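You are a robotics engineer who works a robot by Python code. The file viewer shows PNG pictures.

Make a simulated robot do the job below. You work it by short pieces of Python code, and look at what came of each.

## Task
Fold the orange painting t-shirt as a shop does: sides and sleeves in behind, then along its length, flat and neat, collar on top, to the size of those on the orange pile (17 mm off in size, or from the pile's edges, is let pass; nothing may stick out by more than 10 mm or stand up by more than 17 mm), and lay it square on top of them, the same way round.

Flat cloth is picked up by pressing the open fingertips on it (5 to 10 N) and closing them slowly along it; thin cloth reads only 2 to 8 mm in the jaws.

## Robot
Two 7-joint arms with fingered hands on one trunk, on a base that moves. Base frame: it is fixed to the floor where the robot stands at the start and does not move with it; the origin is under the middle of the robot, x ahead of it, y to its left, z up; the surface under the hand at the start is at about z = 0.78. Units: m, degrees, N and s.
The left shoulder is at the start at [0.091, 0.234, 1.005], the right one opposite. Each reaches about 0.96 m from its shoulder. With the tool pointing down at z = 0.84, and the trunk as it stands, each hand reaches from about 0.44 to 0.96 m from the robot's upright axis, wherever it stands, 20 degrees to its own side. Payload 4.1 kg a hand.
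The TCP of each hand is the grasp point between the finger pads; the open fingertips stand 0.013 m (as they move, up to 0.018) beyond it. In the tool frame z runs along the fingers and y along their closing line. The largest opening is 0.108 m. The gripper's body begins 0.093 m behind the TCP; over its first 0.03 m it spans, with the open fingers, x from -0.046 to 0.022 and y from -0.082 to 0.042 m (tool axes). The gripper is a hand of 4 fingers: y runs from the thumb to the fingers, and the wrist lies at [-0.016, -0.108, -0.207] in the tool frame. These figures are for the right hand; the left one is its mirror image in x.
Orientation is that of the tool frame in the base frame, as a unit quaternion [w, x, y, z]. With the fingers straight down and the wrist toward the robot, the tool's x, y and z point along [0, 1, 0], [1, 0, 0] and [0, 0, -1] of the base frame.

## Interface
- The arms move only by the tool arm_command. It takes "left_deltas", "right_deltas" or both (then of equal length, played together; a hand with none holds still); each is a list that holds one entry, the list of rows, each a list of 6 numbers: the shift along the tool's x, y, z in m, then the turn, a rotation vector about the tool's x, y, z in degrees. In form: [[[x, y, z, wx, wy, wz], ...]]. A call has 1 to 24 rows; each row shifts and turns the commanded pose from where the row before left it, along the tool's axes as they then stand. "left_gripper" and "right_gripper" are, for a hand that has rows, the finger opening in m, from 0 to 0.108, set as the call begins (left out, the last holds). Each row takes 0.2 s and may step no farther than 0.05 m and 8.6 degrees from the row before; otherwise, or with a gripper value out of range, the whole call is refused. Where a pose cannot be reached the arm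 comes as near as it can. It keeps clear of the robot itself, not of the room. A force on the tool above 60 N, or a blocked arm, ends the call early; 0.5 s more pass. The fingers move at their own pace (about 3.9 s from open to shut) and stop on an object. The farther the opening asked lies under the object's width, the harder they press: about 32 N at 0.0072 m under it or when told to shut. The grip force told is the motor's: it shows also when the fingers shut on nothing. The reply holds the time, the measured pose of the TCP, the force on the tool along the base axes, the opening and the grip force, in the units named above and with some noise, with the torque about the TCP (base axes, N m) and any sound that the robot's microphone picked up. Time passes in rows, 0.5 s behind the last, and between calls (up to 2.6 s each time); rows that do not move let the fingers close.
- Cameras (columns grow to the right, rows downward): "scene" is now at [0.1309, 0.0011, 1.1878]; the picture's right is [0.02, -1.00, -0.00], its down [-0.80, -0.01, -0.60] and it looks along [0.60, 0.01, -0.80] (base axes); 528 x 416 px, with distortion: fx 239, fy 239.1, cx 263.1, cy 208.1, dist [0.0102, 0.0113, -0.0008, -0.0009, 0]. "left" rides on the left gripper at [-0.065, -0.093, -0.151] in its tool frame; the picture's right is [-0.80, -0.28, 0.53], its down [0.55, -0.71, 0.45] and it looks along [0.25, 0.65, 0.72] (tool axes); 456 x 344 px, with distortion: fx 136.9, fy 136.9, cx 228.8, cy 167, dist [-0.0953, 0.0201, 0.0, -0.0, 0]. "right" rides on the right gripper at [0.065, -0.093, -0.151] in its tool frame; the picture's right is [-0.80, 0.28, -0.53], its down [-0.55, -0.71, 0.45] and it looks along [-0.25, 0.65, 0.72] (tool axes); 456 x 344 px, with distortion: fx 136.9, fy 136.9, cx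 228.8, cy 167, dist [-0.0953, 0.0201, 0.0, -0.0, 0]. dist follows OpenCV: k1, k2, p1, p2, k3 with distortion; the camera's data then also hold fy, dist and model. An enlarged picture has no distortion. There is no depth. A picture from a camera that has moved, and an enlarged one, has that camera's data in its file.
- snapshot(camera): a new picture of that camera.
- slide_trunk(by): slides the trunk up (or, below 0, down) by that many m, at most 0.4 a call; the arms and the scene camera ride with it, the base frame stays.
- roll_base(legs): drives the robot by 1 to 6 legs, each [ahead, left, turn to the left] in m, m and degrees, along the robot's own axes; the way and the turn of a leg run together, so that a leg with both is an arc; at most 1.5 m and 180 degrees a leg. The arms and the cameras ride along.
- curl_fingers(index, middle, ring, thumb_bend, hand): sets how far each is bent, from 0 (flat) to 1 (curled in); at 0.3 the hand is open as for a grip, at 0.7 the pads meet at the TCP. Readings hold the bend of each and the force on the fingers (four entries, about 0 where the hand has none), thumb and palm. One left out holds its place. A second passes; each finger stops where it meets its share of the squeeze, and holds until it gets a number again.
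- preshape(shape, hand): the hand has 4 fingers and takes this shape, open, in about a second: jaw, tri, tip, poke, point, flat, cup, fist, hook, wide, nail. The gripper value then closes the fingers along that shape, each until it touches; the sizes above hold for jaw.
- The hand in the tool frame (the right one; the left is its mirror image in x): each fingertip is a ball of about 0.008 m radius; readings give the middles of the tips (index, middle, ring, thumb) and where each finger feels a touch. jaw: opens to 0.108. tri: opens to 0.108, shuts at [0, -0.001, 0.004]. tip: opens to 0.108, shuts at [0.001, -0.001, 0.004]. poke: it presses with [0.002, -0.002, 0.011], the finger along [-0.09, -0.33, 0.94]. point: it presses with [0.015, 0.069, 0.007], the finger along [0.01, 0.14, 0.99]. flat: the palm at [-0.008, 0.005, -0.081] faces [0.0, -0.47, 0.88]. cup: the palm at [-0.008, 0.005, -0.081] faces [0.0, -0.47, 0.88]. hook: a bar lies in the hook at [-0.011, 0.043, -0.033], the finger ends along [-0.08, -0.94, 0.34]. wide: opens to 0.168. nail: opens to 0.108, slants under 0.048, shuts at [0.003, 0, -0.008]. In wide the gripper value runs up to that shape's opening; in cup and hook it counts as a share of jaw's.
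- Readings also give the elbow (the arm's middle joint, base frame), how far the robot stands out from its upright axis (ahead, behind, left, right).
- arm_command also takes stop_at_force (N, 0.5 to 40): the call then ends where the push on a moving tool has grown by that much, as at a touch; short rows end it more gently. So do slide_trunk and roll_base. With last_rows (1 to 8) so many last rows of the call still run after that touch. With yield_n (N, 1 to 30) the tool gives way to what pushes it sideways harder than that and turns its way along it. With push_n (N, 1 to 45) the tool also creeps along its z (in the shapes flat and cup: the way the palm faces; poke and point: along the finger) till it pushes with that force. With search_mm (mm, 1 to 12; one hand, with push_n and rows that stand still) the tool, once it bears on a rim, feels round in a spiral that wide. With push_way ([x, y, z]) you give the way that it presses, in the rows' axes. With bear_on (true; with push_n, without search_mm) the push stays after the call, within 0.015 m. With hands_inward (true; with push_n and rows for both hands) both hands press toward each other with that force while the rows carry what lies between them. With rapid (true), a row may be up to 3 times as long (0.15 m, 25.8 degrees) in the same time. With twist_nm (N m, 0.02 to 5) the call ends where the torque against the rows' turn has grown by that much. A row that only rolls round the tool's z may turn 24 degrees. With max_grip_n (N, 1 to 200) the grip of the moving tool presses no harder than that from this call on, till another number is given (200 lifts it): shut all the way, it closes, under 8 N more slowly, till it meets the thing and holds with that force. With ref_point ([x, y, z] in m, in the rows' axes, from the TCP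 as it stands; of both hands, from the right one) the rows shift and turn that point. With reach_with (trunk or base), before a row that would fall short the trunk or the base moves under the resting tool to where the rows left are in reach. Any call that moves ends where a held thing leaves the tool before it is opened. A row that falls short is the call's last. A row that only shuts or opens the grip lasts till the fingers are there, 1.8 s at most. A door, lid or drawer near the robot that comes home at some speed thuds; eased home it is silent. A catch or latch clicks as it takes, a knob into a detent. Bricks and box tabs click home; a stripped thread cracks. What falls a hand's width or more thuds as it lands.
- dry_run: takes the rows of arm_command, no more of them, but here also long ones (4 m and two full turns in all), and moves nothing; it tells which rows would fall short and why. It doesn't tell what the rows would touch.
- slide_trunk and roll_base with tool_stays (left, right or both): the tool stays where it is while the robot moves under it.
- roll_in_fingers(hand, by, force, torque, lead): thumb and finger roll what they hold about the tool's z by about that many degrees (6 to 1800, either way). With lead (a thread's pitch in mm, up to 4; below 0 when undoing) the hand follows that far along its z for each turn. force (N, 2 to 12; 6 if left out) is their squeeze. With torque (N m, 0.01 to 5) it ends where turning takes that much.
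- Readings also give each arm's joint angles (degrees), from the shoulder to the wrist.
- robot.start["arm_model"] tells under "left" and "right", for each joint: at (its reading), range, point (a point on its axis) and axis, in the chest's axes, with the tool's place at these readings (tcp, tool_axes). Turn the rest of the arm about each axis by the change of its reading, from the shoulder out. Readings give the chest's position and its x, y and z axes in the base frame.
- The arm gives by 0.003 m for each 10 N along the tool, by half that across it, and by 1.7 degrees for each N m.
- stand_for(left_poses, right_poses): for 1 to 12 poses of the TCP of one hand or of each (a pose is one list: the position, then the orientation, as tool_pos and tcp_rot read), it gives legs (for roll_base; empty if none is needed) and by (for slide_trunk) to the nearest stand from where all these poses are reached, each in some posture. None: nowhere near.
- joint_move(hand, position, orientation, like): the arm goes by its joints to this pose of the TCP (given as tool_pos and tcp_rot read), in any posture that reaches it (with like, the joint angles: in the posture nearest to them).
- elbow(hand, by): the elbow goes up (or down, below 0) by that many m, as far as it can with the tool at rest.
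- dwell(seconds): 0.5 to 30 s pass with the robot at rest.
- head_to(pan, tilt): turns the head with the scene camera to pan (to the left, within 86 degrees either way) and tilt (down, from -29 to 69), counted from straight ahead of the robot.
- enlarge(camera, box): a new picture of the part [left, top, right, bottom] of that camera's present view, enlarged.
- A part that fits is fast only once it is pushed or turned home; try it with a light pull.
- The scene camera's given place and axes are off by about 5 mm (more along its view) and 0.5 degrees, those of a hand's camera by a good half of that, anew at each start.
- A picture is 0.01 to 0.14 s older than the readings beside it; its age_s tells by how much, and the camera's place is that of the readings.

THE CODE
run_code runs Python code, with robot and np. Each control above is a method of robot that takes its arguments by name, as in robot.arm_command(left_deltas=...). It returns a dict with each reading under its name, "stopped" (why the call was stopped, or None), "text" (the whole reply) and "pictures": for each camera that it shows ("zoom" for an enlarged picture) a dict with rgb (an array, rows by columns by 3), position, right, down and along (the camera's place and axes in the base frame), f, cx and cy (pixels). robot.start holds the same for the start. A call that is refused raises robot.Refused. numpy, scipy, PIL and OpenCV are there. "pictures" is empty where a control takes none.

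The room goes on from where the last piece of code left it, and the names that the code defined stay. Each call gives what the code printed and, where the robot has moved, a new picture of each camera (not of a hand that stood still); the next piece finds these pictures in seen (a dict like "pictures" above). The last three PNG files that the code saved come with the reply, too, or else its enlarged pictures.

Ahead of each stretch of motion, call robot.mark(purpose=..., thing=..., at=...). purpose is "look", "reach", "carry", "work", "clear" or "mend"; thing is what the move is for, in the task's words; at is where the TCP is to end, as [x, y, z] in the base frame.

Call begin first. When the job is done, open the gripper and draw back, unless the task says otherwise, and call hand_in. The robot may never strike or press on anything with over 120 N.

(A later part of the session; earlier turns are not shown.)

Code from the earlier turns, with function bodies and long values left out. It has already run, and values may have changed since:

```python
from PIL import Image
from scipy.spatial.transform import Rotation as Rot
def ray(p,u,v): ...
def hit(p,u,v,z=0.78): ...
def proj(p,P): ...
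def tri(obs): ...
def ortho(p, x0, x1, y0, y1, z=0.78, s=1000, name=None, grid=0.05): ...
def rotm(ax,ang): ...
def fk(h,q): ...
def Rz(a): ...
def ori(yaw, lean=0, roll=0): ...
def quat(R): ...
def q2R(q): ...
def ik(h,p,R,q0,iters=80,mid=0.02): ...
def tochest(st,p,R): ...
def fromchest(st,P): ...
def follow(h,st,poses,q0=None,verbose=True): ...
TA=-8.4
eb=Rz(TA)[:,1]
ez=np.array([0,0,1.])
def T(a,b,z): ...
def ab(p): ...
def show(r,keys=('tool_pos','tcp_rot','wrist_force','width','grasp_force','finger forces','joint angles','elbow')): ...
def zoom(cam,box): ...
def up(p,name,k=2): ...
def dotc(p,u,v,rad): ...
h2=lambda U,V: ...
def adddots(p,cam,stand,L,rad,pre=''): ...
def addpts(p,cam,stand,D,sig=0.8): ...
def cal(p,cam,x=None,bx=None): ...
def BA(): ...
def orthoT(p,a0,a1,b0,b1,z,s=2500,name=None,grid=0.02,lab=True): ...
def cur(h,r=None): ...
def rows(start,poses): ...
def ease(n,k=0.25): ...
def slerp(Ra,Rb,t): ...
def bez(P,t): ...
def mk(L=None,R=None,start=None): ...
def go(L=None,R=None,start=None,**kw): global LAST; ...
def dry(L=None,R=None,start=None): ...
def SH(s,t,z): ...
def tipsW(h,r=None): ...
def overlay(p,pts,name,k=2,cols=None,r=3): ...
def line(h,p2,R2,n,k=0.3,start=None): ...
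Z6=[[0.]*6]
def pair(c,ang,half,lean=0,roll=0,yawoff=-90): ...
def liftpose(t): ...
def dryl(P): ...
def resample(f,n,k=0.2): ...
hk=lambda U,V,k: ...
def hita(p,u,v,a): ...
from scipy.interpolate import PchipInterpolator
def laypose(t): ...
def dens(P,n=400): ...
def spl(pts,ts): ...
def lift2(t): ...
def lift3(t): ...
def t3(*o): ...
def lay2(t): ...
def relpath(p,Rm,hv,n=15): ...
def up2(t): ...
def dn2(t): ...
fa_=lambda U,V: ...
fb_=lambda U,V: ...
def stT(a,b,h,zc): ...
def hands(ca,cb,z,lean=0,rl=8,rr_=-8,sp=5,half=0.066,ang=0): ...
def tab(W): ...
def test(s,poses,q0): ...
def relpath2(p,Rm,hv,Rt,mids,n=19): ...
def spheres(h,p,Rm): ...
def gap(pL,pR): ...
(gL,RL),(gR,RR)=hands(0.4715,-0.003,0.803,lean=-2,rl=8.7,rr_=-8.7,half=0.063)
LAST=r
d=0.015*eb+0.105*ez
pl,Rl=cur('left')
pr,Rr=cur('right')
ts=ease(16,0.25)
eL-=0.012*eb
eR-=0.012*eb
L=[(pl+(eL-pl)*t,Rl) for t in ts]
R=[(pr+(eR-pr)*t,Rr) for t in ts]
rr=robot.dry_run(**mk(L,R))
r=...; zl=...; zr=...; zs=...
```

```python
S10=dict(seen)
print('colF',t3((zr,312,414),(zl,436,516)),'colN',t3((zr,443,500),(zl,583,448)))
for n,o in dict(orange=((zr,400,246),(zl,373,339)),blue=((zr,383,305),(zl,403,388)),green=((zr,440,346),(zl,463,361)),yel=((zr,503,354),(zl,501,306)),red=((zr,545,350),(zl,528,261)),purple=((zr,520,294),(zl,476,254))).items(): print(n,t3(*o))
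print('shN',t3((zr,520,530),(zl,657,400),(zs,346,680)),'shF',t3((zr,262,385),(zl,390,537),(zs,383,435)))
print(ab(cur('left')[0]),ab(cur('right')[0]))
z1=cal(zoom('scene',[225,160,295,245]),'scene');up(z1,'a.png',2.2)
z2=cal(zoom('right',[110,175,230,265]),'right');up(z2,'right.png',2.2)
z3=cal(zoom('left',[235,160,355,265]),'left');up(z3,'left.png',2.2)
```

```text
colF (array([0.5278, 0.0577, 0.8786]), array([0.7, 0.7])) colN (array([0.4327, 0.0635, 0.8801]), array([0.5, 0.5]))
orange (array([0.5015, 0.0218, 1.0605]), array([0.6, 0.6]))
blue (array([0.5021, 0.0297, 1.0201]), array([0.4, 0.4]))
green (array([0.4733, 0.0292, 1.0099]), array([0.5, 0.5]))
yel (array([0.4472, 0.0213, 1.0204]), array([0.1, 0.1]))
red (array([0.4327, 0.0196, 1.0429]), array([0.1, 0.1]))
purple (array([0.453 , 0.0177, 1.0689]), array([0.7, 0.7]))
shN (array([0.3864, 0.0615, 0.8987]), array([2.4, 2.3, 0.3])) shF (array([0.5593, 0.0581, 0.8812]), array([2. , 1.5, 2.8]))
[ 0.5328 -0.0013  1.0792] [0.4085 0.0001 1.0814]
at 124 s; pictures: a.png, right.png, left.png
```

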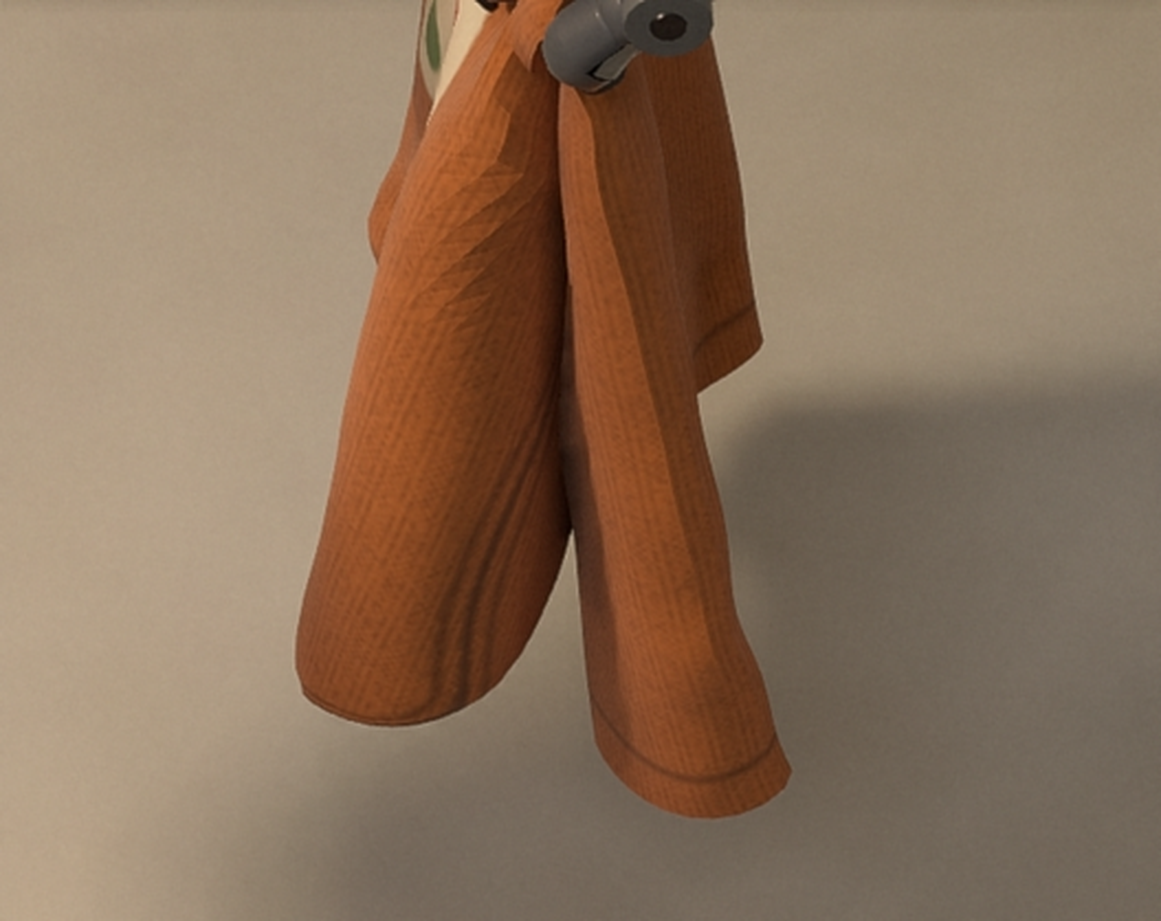

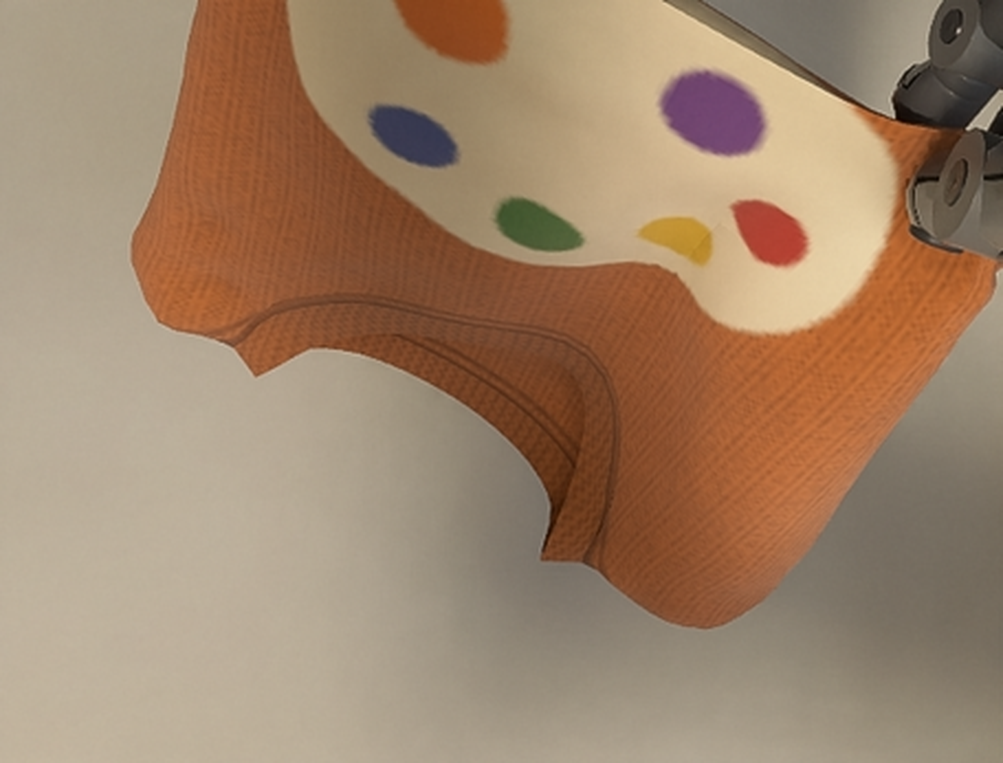

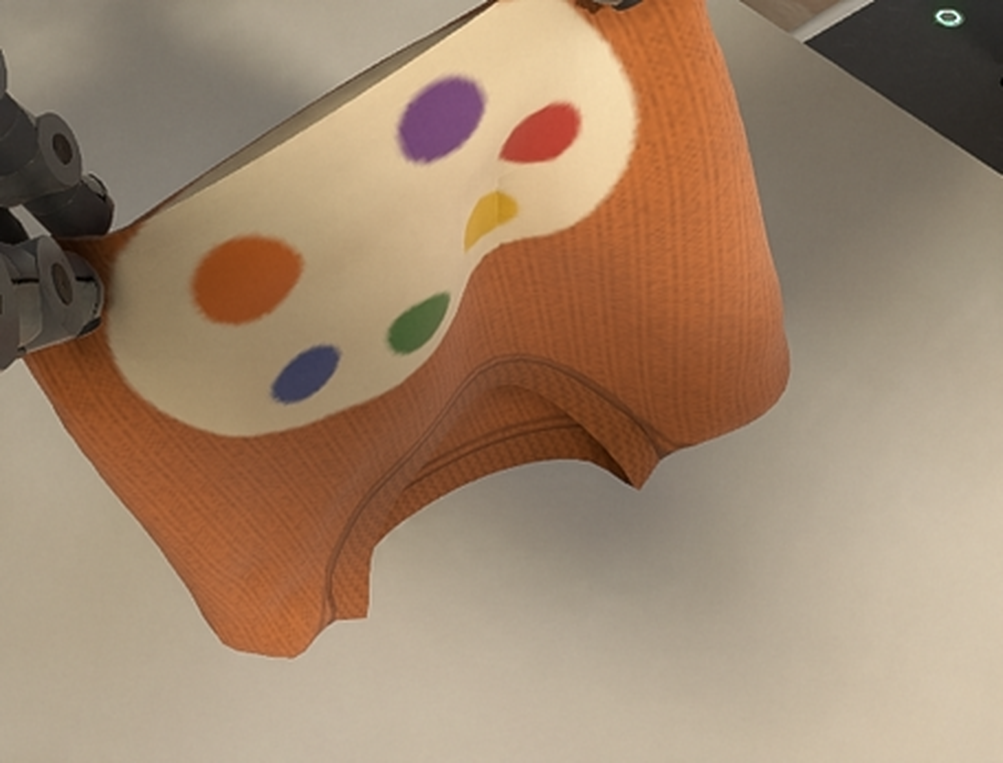

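```python
class Pair:
    def __init__(s,lean0=0):
        (pl,Rl),(pr,Rr)=cur('left'),cur('right');s.C=(pl+pr)/2
        s.ang=np.degrees(np.arctan2(*(pl-pr)[1::-1]))-TA;s.lean=lean0
        M=s.M(s.ang,lean0);s.rel=[(M.T@(p-s.C),M.T@R_) for p,R_ in((pl,Rl),(pr,Rr))]
    def M(s,ang,lean): return Rz(TA+ang)@Rot.from_euler('x',lean,degrees=True).as_matrix()
    def at(s,C,ang,lean,spread=0):
        M=s.M(ang,lean);return tuple((np.array(C)+M@(p+[sg*spread/2,0,0]),M@R_) for (p,R_),sg in zip(s.rel,(1,-1)))
def split(P): return [p[0] for p in P],[p[1] for p in P]
PR=Pair(-2);print(ab(PR.C),PR.ang)
AX=-8;dx=Rz(TA+AX)[:,0];dy=Rz(TA+AX)[:,1];O=T(0.52,0.025,0)
def LX(x,y,z): return O+x*dx+y*dy+z*ez   # strip layout frame: x from the fold toward the open end
def mv(t): 
    k=t*t*(3-2*t)*0.4+0.6*t
    return PR.at(bez([PR.C,T(0.56,0.02,1.08),LX(0.235,0,1.03)],t),PR.ang+(90+AX-PR.ang)*min(1,k*1.1),-2-18*t)
kt=[0,0.1,0.25,0.65,1]
fx_=PchipInterpolator(kt,[0.235,0.22,0.178,0.085,0.0]);fz_=PchipInterpolator(kt,[1.03,0.998,0.972,0.882,0.815])
def lay3(t): return PR.at(LX(float(fx_(t)),0,float(fz_(t))),90+AX,-20-8*t)
dryl([mv(t) for t in np.linspace(0,1,15)[1:]]+[lay3(t) for t in np.linspace(0,1,9)[1:]])
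QQ=[np.array(LAST[h+'_joint angles']) for h in('left','right')]
test(stT(-0.12,-0.006,0,1.129),[mv(t) for t in(0.25,0.5,0.75,1)]+[lay3(t) for t in(0.3,0.6,1)],QQ)
```

```text
[ 0.4706 -0.0006  1.0803] -0.6229343901428841
every row is in reach
left fingertips at the last pose, as now bent (base frame): [[0.536, -0.003, 0.812], [0.547, 0.015, 0.812], [0.547, 0.033, 0.812], [0.527, 0.01, 0.805]]
right fingertips at the last pose, as now bent (base frame): [[0.507, -0.101, 0.814], [0.509, -0.122, 0.814], [0.498, -0.138, 0.814], [0.493, -0.108, 0.807]]
l err 0.000 [ 80.  39. -43.  80. 104. -77. -17.] sh [-0.03  0.23  1.15] elb [0.33 0.36 1.15] wr [0.59 0.16 1.27]
l err 0.000 [ 76.  45. -47.  89.  86. -63.   9.] sh [-0.03  0.23  1.15] elb [0.32 0.4  1.13] wr [0.57 0.19 1.25]
l err 0.000 [ 75.  44. -56.  91.  58. -57.  44.] sh [-0.03  0.23  1.15] elb [0.32 0.39 1.12] wr [0.55 0.16 1.22]
l err 0.000 [ 75.  33. -55.  74.  43. -54.  49.] sh [-0.03  0.23  1.15] elb [0.34 0.33 1.09] wr [0.6  0.13 1.19]
l err 0.000 [ 61.  37. -53.  93.  28. -57.  58.] sh [-0.03  0.23  1.14] elb [0.3  0.38 1.02] wr [0.53 0.14 1.11]
l err 0.000 [ 46.  37. -50. 105.  13. -59.  61.] sh [-0.03  0.23  1.14] elb [0.25 0.4  0.94] wr [0.45 0.15 1.04]
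l err 0.000 [ 26.  34. -47. 116.  -5. -57.  59.] sh [-0.04  0.23  1.13] elb [0.14 0.41 0.85] wr [0.35 0.17 0.95]
r err 0.000 [ 128.   28. -106.   86.  -81.   97.  -41.] sh [-0.03 -0.23  1.16] elb [ 0.27 -0.21  1.4 ] wr [0.36 0.09 1.27]
r err 0.000 [ 121.   36. -102.   89. -102.   85.  -63.] sh [-0.03 -0.24  1.16] elb [ 0.29 -0.27  1.37] wr [0.4  0.02 1.25]
r err 0.000 [ 109.   43.  -94.   83. -116.   63.  -91.] sh [-0.03 -0.24  1.16] elb [ 0.31 -0.34  1.31] wr [ 0.47 -0.06  1.22]
r err 0.000 [ 101.   39.  -94.   63. -114.   43. -114.] sh [-0.03 -0.24  1.15] elb [ 0.33 -0.33  1.26] wr [ 0.57 -0.1   1.19]
r err 0.000 [  97.   43.  -92.   84. -136.   52.  -90.] sh [-0.03 -0.24  1.15] elb [ 0.33 -0.36  1.24] wr [ 0.49 -0.09  1.11]
r err 0.000 [  91.   42.  -93.  100. -151.   64.  -75.] sh [-0.03 -0.24  1.15] elb [ 0.33 -0.36  1.2 ] wr [ 0.42 -0.08  1.04]
r err 0.001 [  94.   32. -109.  113. -162.   80.  -49.] sh [-0.03 -0.24  1.15] elb [ 0.35 -0.3   1.19] wr [ 0.32 -0.07  0.95]
at 124 s; pictures: scene
```

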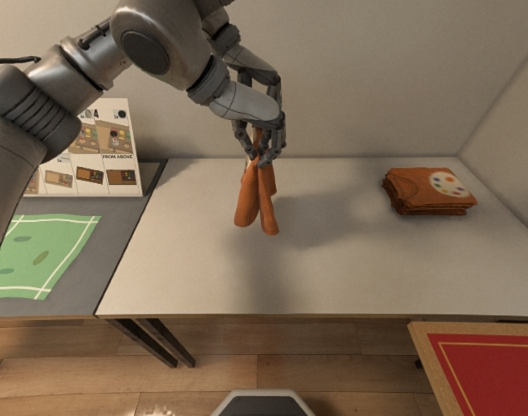

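```python
P=resample(mv,22,0.25)
robot.mark(purpose='mend',thing='orange painting t-shirt',at=P[-1][1][0].tolist())
r=go(*split(P))
print(r['left_fingertips'],r['right_fingertips'])
zr=cal(zoom('right',[90,110,290,320]),'right');up(zr,'right.png');zl=cal(zoom('left',[170,110,370,320]),'left');up(zl,'left.png');zs=cal(zoom('scene',[205,80,325,200]),'scene');up(zs,'a.png')
```

```text
t 129.6 stopped None base [-0.1198, 0.012, -8.5] chest [-0.1118, 0.008, 1.1302]
left {'tool_pos': [0.7614, -0.058, 1.0278], 'tcp_rot': [0.172, 0.818, 0.548, 0.047], 'wrist_force': [-0.8, -0.3, -0.6], 'width': 0.0, 'grasp_force': 11.1, 'finger forces': [0.0, 0.0, 0.1, 0.0, 0.0, 0.1], 'joint angles': [79.0, 37.4, -64.3, 76.4, 46.5, -49.7, 54.9], 'elbow': [0.385, 0.29, 1.124]}
right {'tool_pos': [0.7252, -0.178, 1.0312], 'tcp_rot': [0.096, 0.75, 0.636, 0.156], 'wrist_force': [0.9, 0.6, -0.8], 'width': 0.0, 'grasp_force': 11.9, 'finger forces': [0.0, 0.1, 0.1, 0.0, 0.0, 0.0], 'joint angles': [109.0, 37.9, -108.3, 63.5, -107.6, 36.5, -107.1], 'elbow': [0.276, -0.353, 1.295]}
  >> left joints allow a turn about the tool's z of: [60.0, -30.0]
  >> right joints allow a turn about the tool's z of: [80.0, -20.0]
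left off mm [ 0.   0.  -1.2] deg [ 0.2  0.2 -0.2]
right off mm [-0.4 -0.9  0.2] deg [-0.1 -0.3 -0.3]
[[-0.0095, 0.0041, 0.0053], [0.0095, 0.0064, 0.0039], [0.0272, 0.0006, -0.0005], [-0.0009, -0.0101, 0.0043]] [[0.0107, 0.0027, 0.0035], [-0.0099, 0.0076, 0.0048], [-0.0279, 0.0, 0.0002], [0.0013, -0.01, 0.0039]]
at 131 s; pictures: scene, right, left, right.png, left.png, a.png
```

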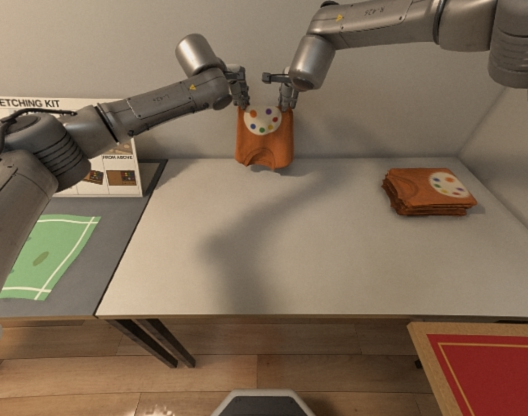

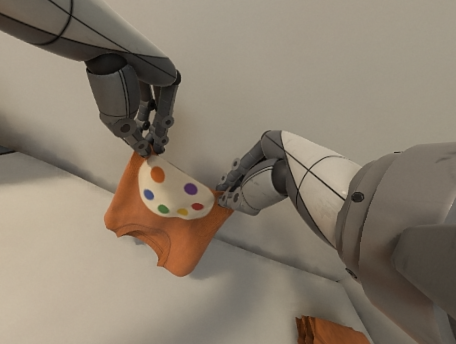

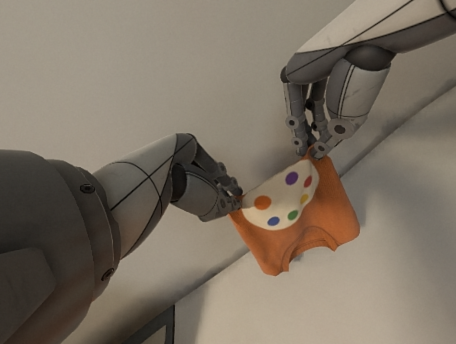

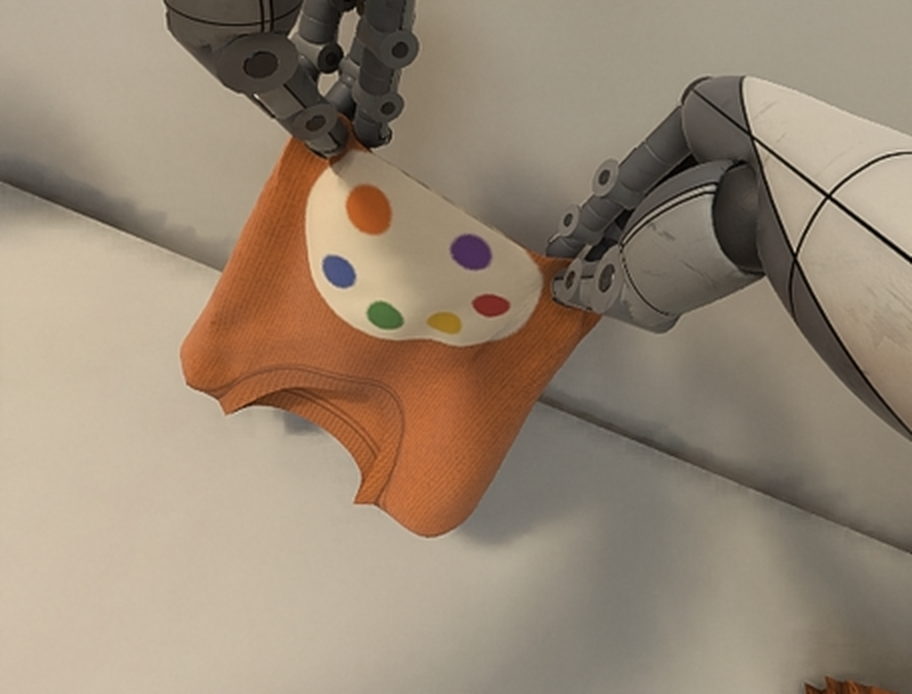

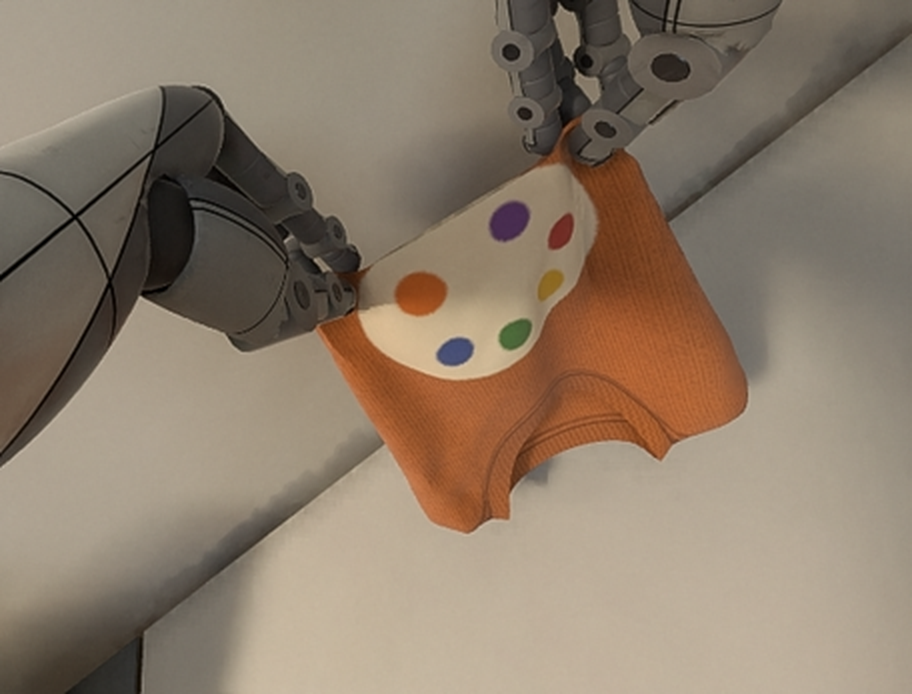

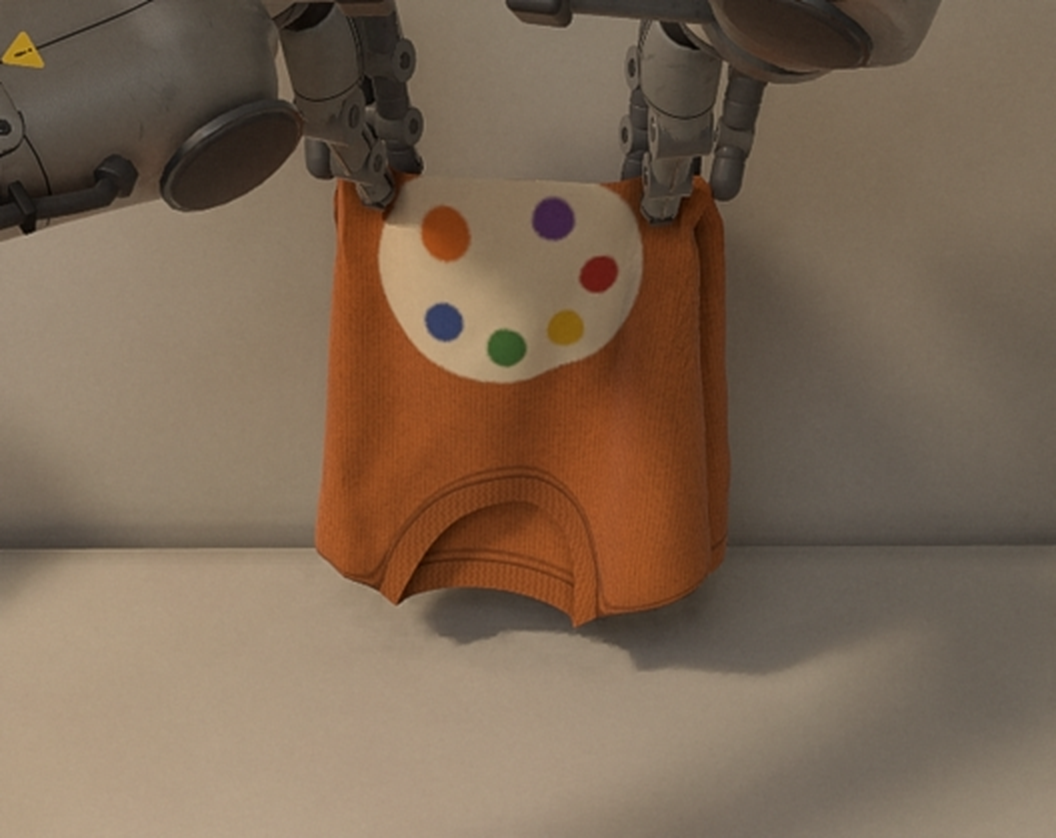

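```python
def lx(p): return np.array([(p-O)@dx,(p-O)@dy,p[2]])
def t3x(*o):
    X,e=tri([(p,*h2(u_,v_)) for p,u_,v_ in o]);return lx(X),np.round(np.array(e)*1000,1)
print('colL',t3x((zs,396,604),(zr,226,414),(zl,509,519)),'colR',t3x((zs,576,627),(zr,357,503),(zl,662,460)))
print('shL',t3x((zs,318,552),(zr,181,360),(zl,435,522)),'shR',t3x((zs,705,580),(zr,460,525),(zl,746,405)))
print(lx(cur('left')[0]),lx(cur('right')[0]))
```

```text
colL (array([0.1971, 0.0606, 0.8172]), array([0.2, 1.1, 0.9])) colR (array([ 0.1889, -0.0349,  0.8189]), array([0.9, 1.5, 1.2]))
shL (array([0.2032, 0.0993, 0.8401]), array([1.8, 2.3, 0.8])) shR (array([ 0.1902, -0.0912,  0.8485]), array([ 6.3,  4.8, 10.7]))
[0.2353 0.0622 1.0278] [ 0.2345 -0.0631  1.0312]
at 131 s; pictures: none, as the robot has not moved
```

```python
kt=[0,0.11,0.27,0.65,1]
fx_=PchipInterpolator(kt,[0.235,0.238,0.185,0.075,-0.03]);fz_=PchipInterpolator(kt,[1.03,0.994,0.972,0.882,0.816])
def lay3(t): return PR.at(LX(float(fx_(t)),0,float(fz_(t))),90+AX,-20-3*t)
P=resample(lay3,24,0.15)
rr=robot.dry_run(**mk(*split(P)));print(rr['text'])
if 'every row is in reach' in rr['text']:
    robot.mark(purpose='mend',thing='orange painting t-shirt',at=P[-1][1][0].tolist())
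    r=go(*split(P))
    print(r['left_fingertips'],r['right_fingertips'])
    zr=cal(zoom('right',[60,60,300,290]),'right');up(zr,'right.png');zl=cal(zoom('left',[160,60,400,290]),'left');up(zl,'left.png');zs=cal(zoom('scene',[205,150,325,250]),'scene');up(zs,'a.png')
```

```text
every row is in reach
left fingertips at the last pose, as now bent (base frame): [[0.508, 0.004, 0.812], [0.518, 0.021, 0.812], [0.519, 0.04, 0.812], [0.499, 0.017, 0.808]]
right fingertips at the last pose, as now bent (base frame): [[0.477, -0.092, 0.816], [0.479, -0.113, 0.815], [0.468, -0.129, 0.815], [0.464, -0.1, 0.81]]
t 136.7 stopped None base [-0.1198, 0.012, -8.5] chest [-0.1134, 0.0089, 1.1293]
left {'tool_pos': [0.507, 0.0155, 0.8142], 'tcp_rot': [0.195, 0.812, 0.547, 0.063], 'wrist_force': [0.2, -1.2, 0.1], 'width': 0.0, 'grasp_force': 11.8, 'finger forces': [0.0, 0.0, 0.0, 0.1, 0.0, 0.1], 'joint angles': [39.3, 48.9, -66.6, 121.6, -3.0, -60.7, 82.2], 'elbow': [0.2579, 0.441, 0.942]}
right {'tool_pos': [0.4709, -0.1025, 0.8175], 'tcp_rot': [0.111, 0.745, 0.636, 0.169], 'wrist_force': [1.1, 1.3, -1.0], 'width': 0.0, 'grasp_force': 11.8, 'finger forces': [0.0, 0.0, 0.1, 0.0, 0.0, 0.1], 'joint angles': [97.1, 32.0, -109.4, 116.5, -156.2, 79.0, -47.7], 'elbow': [0.303, -0.344, 1.208]}
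  >> left joints allow a turn about the tool's z of: [290.0, -40.0]
  >> right joints allow a turn about the tool's z of: [330.0, -10.0]
left off mm [-0.2 -1.3 -0.8] deg [-0.2  0.1  0.3]
right off mm [-0.5 -0.2  0.5] deg [ 0.3  0.3 -0. ]
[[-0.0095, 0.0041, 0.0053], [0.0095, 0.0064, 0.0039], [0.0272, 0.0006, -0.0005], [-0.0016, -0.0101, 0.0032]] [[0.0107, 0.0027, 0.0035], [-0.0099, 0.0076, 0.0048], [-0.0279, 0.0, 0.0002], [0.0013, -0.01, 0.0039]]
at 137 s; pictures: scene, right, left, right.png, left.png, a.png
```

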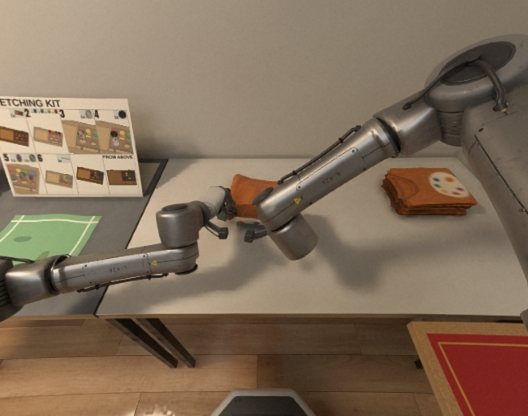

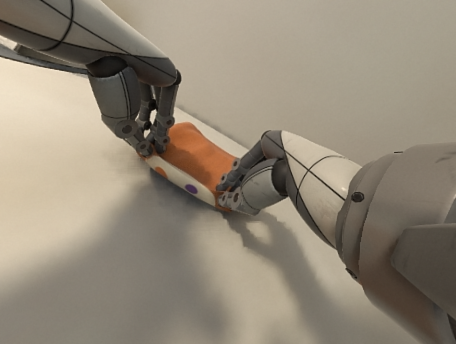

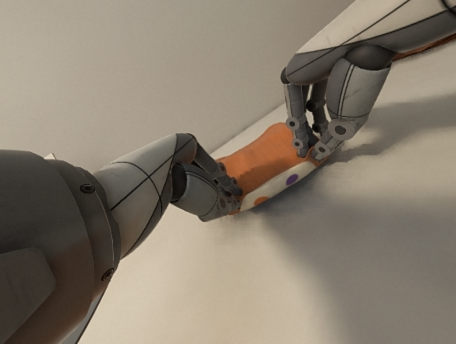

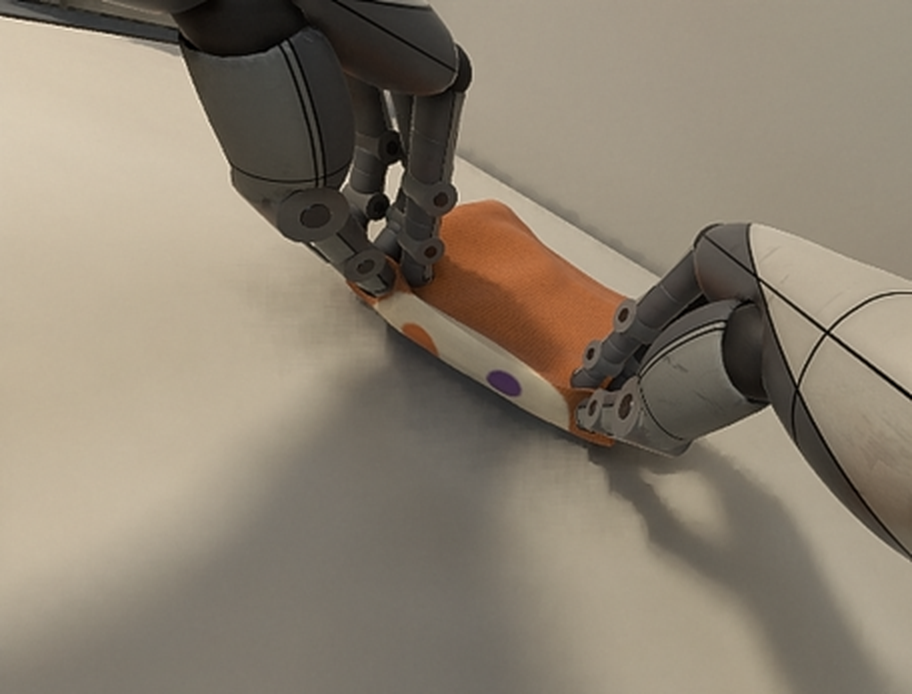

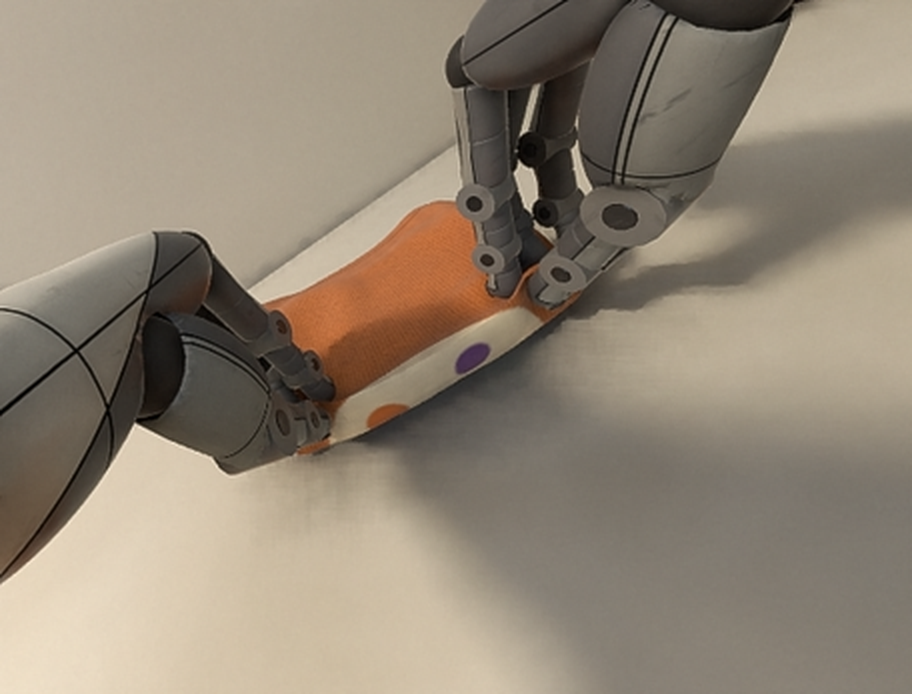

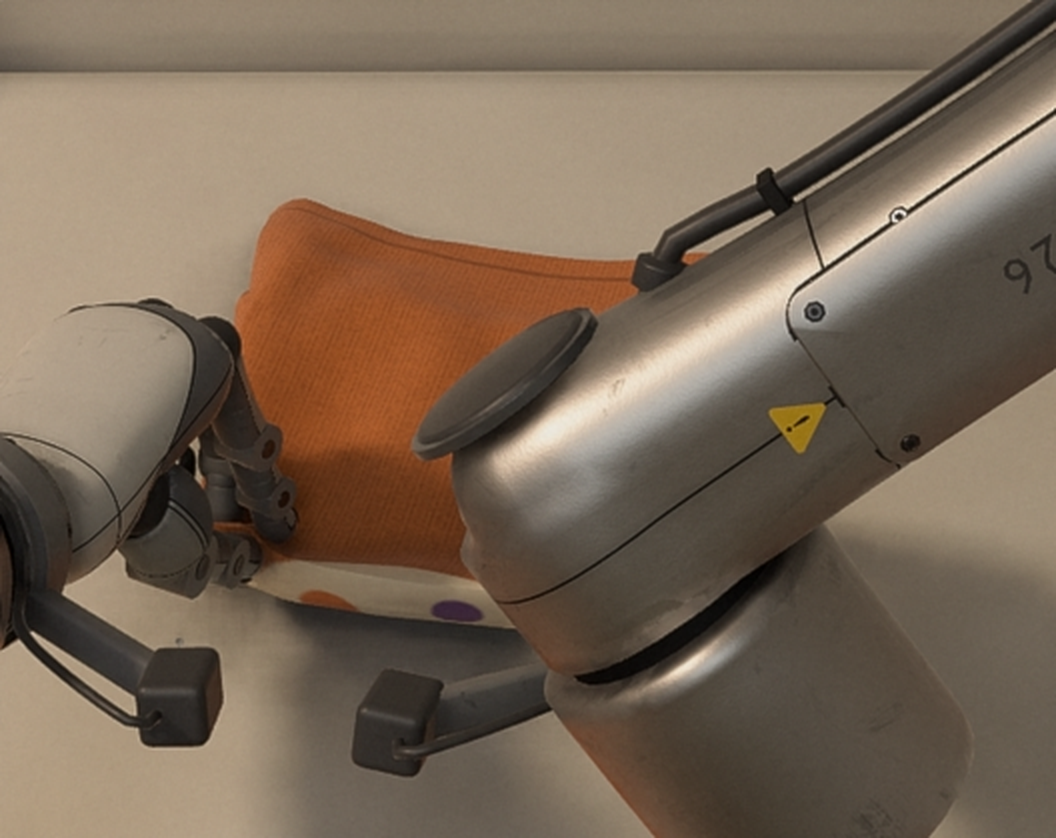

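```python
def rel3(h,sg,n=13):
    p,Rm=cur(h);Rt=ori(TA+AX,0,sg*12)
    first=[(p+(-0.0022*dx-0.0005*ez)*(i+1),Rm) for i in range(4)]
    p1=first[-1][0];x1=lx(p1);ts=ease(n,0.3)
    return first+[(q,slerp(Rm,Rt,t)) for q,t in zip(spl([p1,p1-0.03*Rm[:,2],LX(-0.03,sg*0.11,0.875),LX(0.16,sg*0.165,0.87)],ts),ts)]
L=rel3('left',1);R=rel3('right',-1)
rr=robot.dry_run(**mk(L,R));print(rr['text'])
if 'every row is in reach' in rr['text']:
    robot.mark(purpose='mend',thing='orange painting t-shirt',at=R[-1][0].tolist())
    r=go(L,R,left_gripper=0.03,right_gripper=0.03)
    zr=cal(zoom('right',[20,110,240,310]),'right');up(zr,'right.png');zl=cal(zoom('left',[216,110,436,310]),'left');up(zl,'left.png');zs=cal(zoom('scene',[205,150,325,250]),'scene');up(zs,'a.png')
```

```text
every row is in reach
left fingertips at the last pose, as now bent (base frame): [[0.719, 0.049, 0.868], [0.728, 0.068, 0.865], [0.727, 0.086, 0.865], [0.708, 0.062, 0.868]]
right fingertips at the last pose, as now bent (base frame): [[0.631, -0.244, 0.87], [0.631, -0.265, 0.864], [0.618, -0.28, 0.866], [0.616, -0.25, 0.868]]
t 141.2 stopped None base [-0.1197, 0.012, -8.5] chest [-0.1121, 0.008, 1.1295]
left {'tool_pos': [0.7179, 0.0606, 0.8706], 'tcp_rot': [0.064, 0.798, 0.593, -0.082], 'wrist_force': [-2.1, 0.2, 1.5], 'width': 0.0302, 'grasp_force': 0.0, 'finger forces': [0.1, 0.0, 0.0, 0.1, 0.0, 0.0], 'joint angles': [67.7, 45.8, -65.0, 80.4, 62.0, -51.7, 48.7], 'elbow': [0.358, 0.365, 1.074]}
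right {'tool_pos': [0.6253, -0.2544, 0.8712], 'tcp_rot': [-0.06, 0.796, 0.597, 0.083], 'wrist_force': [0.7, -0.2, 0.0], 'width': 0.0302, 'grasp_force': 0.0, 'finger forces': [0.0, 0.1, 0.1, 0.1, 0.0, 0.0], 'joint angles': [100.2, 46.9, -116.3, 74.3, -94.7, 30.7, -108.7], 'elbow': [0.258, -0.426, 1.248]}
  >> left joints allow a turn about the tool's z of: [60.0, -90.0]
  >> right joints allow a turn about the tool's z of: [100.0, -20.0]
left off mm [-0.3 -1.3  0.6] deg [-0.  -0.3 -0.3]
right off mm [0.3 0.3 1.2] deg [-0.3 -0.1  0.1]
at 141 s; pictures: scene, right, left, right.png, left.png, a.png
```

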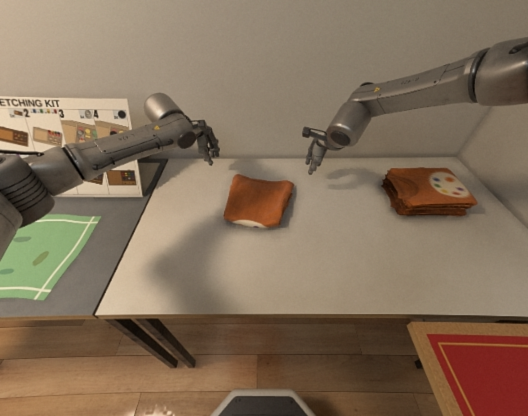

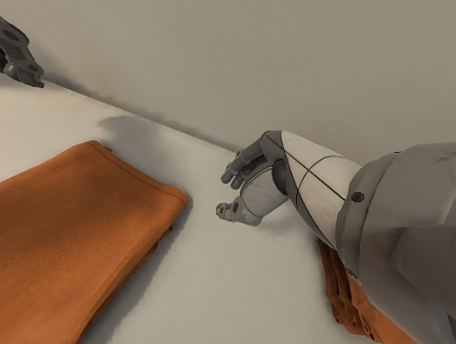

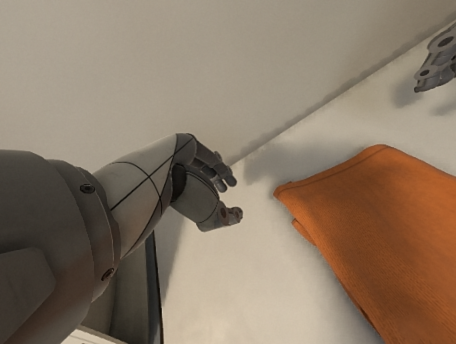

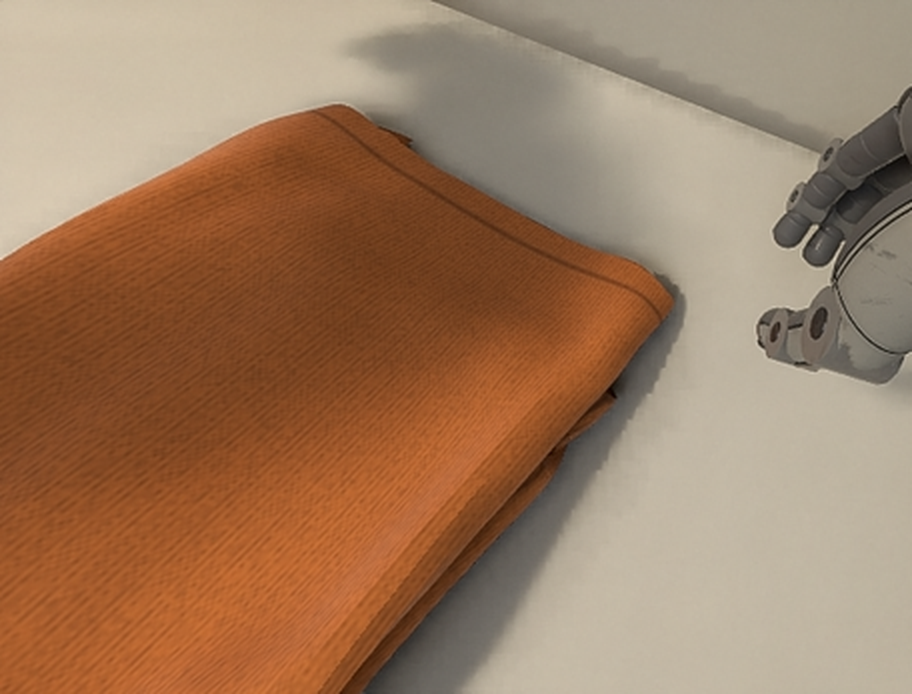

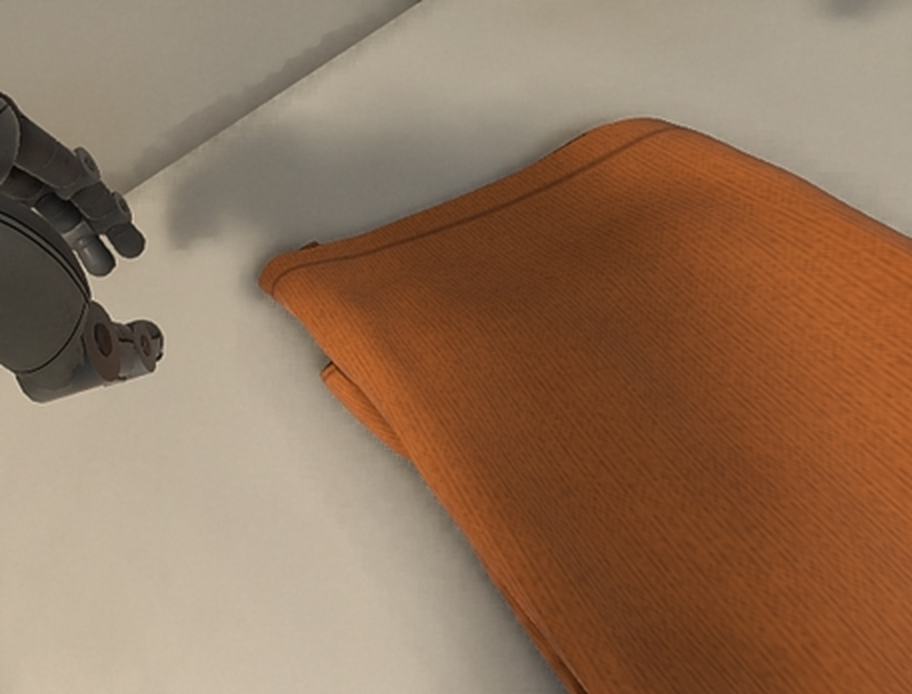

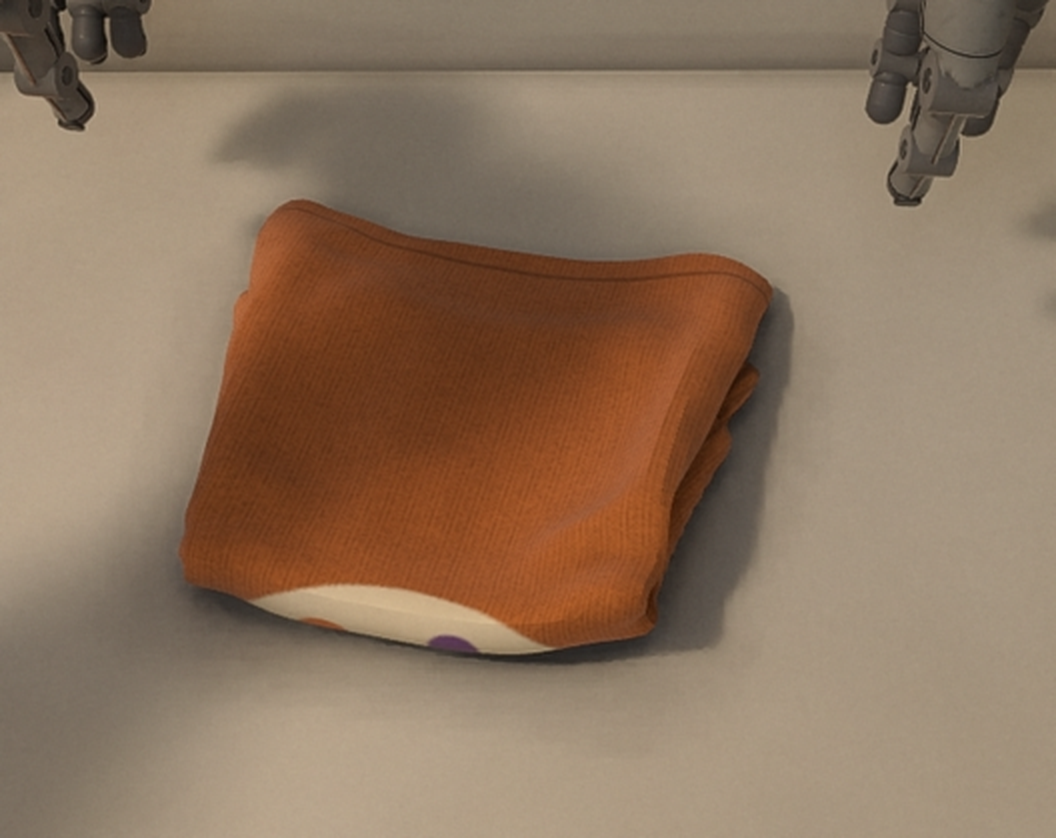

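```python
S11=dict(seen)
def curve3(pa,A,pb,B,f=lx,n=200):
    Bd=dens(B,n);out=[]
    for e in A:
        res=[tri([(pa,*h2(*e)),(pb,*h2(*s))]) for s in Bd];d=np.array([x[1][0] for x in res]);i=d.argmin();out.append(f(res[i][0]));print(e,Bd[i].round(),f(res[i][0]),round(d[i]*1000,1))
    return out
print('hem stitch, scene vs left')
HS=[(290,210),(320,214),(360,231),(420,250),(500,267),(560,276),(620,281),(680,275),(720,271),(750,277),(770,293)]
HL=[(272,292),(278,275),(300,265),(360,255),(420,232),(500,203),(560,180),(600,158),(640,137),(675,126)]
HR=[(315,110),(340,127),(380,157),(430,192),(500,230),(560,262),(620,285),(645,300),(662,320)]
curve3(zs,HS,zl,HL);print('vs right');curve3(zs,HS,zr,HR)
print('shL',t3x((zs,238,298),(zl,321,373)),'shR',t3x((zs,757,370),(zr,616,397)),'colL',t3x((zl,316,242),(zr,412,140)))
print([lx(hit(zs,*h2(*uv),0.80)) for uv in[(181,555),(655,630),(730,440)]],lx(hit(zs,*h2(450,655),0.795)))
def orthoX(p,x0,x1,y0,y1,z,s=2500,name=None,grid=0.02):
    q=dict(p);Rm=Rz(-TA-AX)
    for k in('right','down','along'): q[k]=Rm@np.array(p[k])
    q['position']=Rm@(np.array(p['position'])-O)
    return ortho(q,x0,x1,y0,y1,z,s,name,grid)
A=orthoX(cal(S11['left'],'left'),-0.07,0.24,-0.15,0.15,0.805,1800);B=orthoX(cal(S11['right'],'right'),-0.07,0.24,-0.15,0.15,0.805,1800);C=orthoX(zs,-0.07,0.24,-0.15,0.15,0.805,1800)
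Image.fromarray(np.hstack([A,B,C])).save('a.png')
```

```text
hem stitch, scene vs left
(290, 210) [284. 272.] [0.1664 0.0908 0.7989] 0.2
(320, 214) [309. 263.] [0.1644 0.077  0.7999] 0.1
(360, 231) [344. 258.] [0.1605 0.0589 0.7959] 0.1
(420, 250) [389. 244.] [0.1596 0.0329 0.7893] 0.1
(500, 267) [447. 222.] [ 0.159  -0.0016  0.7842] 0.0
(560, 276) [498. 204.] [ 0.1564 -0.0278  0.7846] 0.0
(620, 281) [552. 183.] [ 0.1534 -0.0537  0.7874] 0.0
(680, 275) [607. 154.] [ 0.1525 -0.0787  0.7944] 0.1
(720, 271) [649. 134.] [ 0.1509 -0.0952  0.7999] 0.1
(750, 277) [675. 126.] [ 0.15   -0.1076  0.7986] 0.4
(770, 293) [673. 127.] [ 0.1534 -0.1167  0.7884] 0.0
vs right
(290, 210) [322. 115.] [0.169  0.0913 0.7966] 0.2
(320, 214) [340. 127.] [0.166  0.0774 0.7986] 0.0
(360, 231) [373. 152.] [0.1637 0.0598 0.7932] 0.1
(420, 250) [419. 184.] [0.1599 0.0331 0.7888] 0.0
(500, 267) [479. 219.] [ 0.158  -0.0018  0.7851] 0.0
(560, 276) [522. 242.] [ 0.1566 -0.0279  0.7843] 0.1
(620, 281) [562. 263.] [ 0.1543 -0.0535  0.7867] 0.2
(680, 275) [605. 279.] [ 0.1535 -0.0789  0.7936] 0.2
(720, 271) [631. 291.] [ 0.1509 -0.0953  0.7999] 0.1
(750, 277) [649. 304.] [ 0.1484 -0.1076  0.8004] 0.2
(770, 293) [661. 318.] [ 0.1463 -0.1164  0.7946] 0.2
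shL (array([0.1149, 0.1017, 0.7922]), array([0.1, 0.1])) shR (array([ 0.1048, -0.1149,  0.7892]), array([0.5, 0.5])) colL (array([0.1837, 0.0615, 0.7814]), array([1.2, 1.2]))
[array([-0.0334,  0.0852,  0.8   ]), array([-0.0439, -0.0875,  0.8   ]), array([ 0.053 , -0.1065,  0.8   ])] [-0.0611 -0.0179  0.795 ]
at 141 s; pictures: a.png
```

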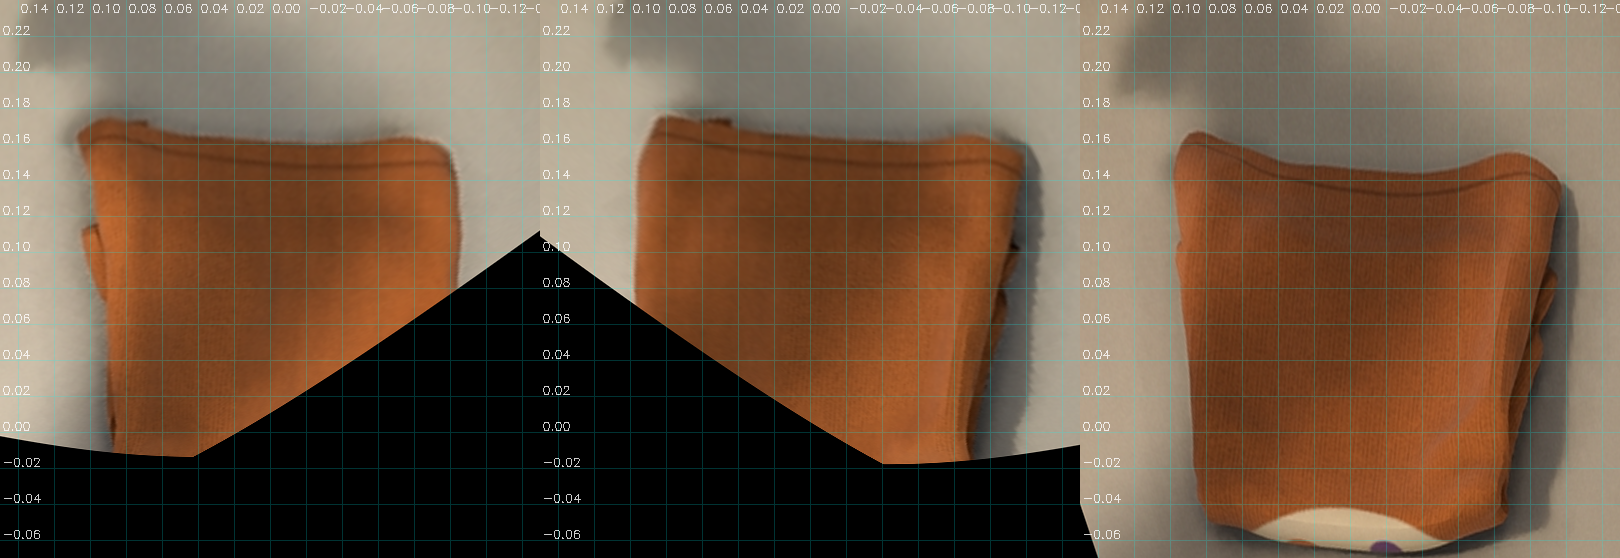

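```python
Rn=ori(TA+AX,-0.8)
pl,Rl=cur('left');g=LX(0.157,0.091,0.801)
ts=ease(9,0.3)
L=[(bez([pl,LX(0.158,0.095,0.86),g],t),slerp(Rl,Rn,min(1,1.3*t))) for t in ts]
robot.mark(purpose='mend',thing='orange painting t-shirt',at=g.tolist())
r=go(L,None,left_gripper=0.025)
r=robot.arm_command(left_deltas=[Z6*7],push_n=7);LAST=r;show(r,('tool_pos','wrist_force','width'))
print([lx(x) for x in tipsW('left')])
up(zoom('left',[190,140,320,260]),'left.png');up(zoom('right',[50,100,150,190]),'right.png')
```

```text
t 143.9 stopped None base [-0.1198, 0.012, -8.5] chest [-0.1122, 0.0076, 1.1281]
left {'tool_pos': [0.695, -0.0081, 0.8012], 'tcp_rot': [0.005, 0.8, 0.6, 0.002], 'wrist_force': [-1.2, 1.9, 0.7], 'width': 0.0249, 'grasp_force': 0.1, 'finger forces': [0.0, 0.1, 0.0, 0.0, 0.0, 0.0], 'joint angles': [67.6, 35.0, -73.2, 78.4, 43.8, -57.4, 60.7], 'elbow': [0.369, 0.3, 1.039]}
right {'tool_pos': [0.6252, -0.2548, 0.8712], 'tcp_rot': [-0.06, 0.796, 0.597, 0.083], 'wrist_force': [0.2, -0.7, 0.8], 'width': 0.0302, 'grasp_force': 0.0, 'finger forces': [0.0, 0.0, 0.0, 0.0, 0.0, 0.0], 'joint angles': [100.3, 46.9, -116.3, 74.3, -94.6, 30.8, -108.8], 'elbow': [0.257, -0.426, 1.248]}
  >> left joints allow a turn about the tool's z of: [70.0, -80.0]
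left off mm [0.6 0.2 0.2] deg [-0.1  0.2  0.1]
t 145.6 stopped None base [-0.1198, 0.012, -8.5] chest [-0.1131, 0.0077, 1.1281]
left {'tool_pos': [0.6949, -0.0082, 0.7949], 'wrist_force': [-0.7, 1.2, 6.3], 'width': 0.0244}
right {'tool_pos': [0.6248, -0.2546, 0.8715], 'wrist_force': [-0.9, -0.4, 0.7], 'width': 0.0302}
  >> left joints allow a turn about the tool's z of: [70.0, -80.0]
[array([0.1763, 0.0833, 0.7909]), array([0.1776, 0.1008, 0.7911]), array([0.1776, 0.1182, 0.7958]), array([0.1359, 0.0926, 0.792 ])]
at 146 s; pictures: scene, left, left.png, right.png
```

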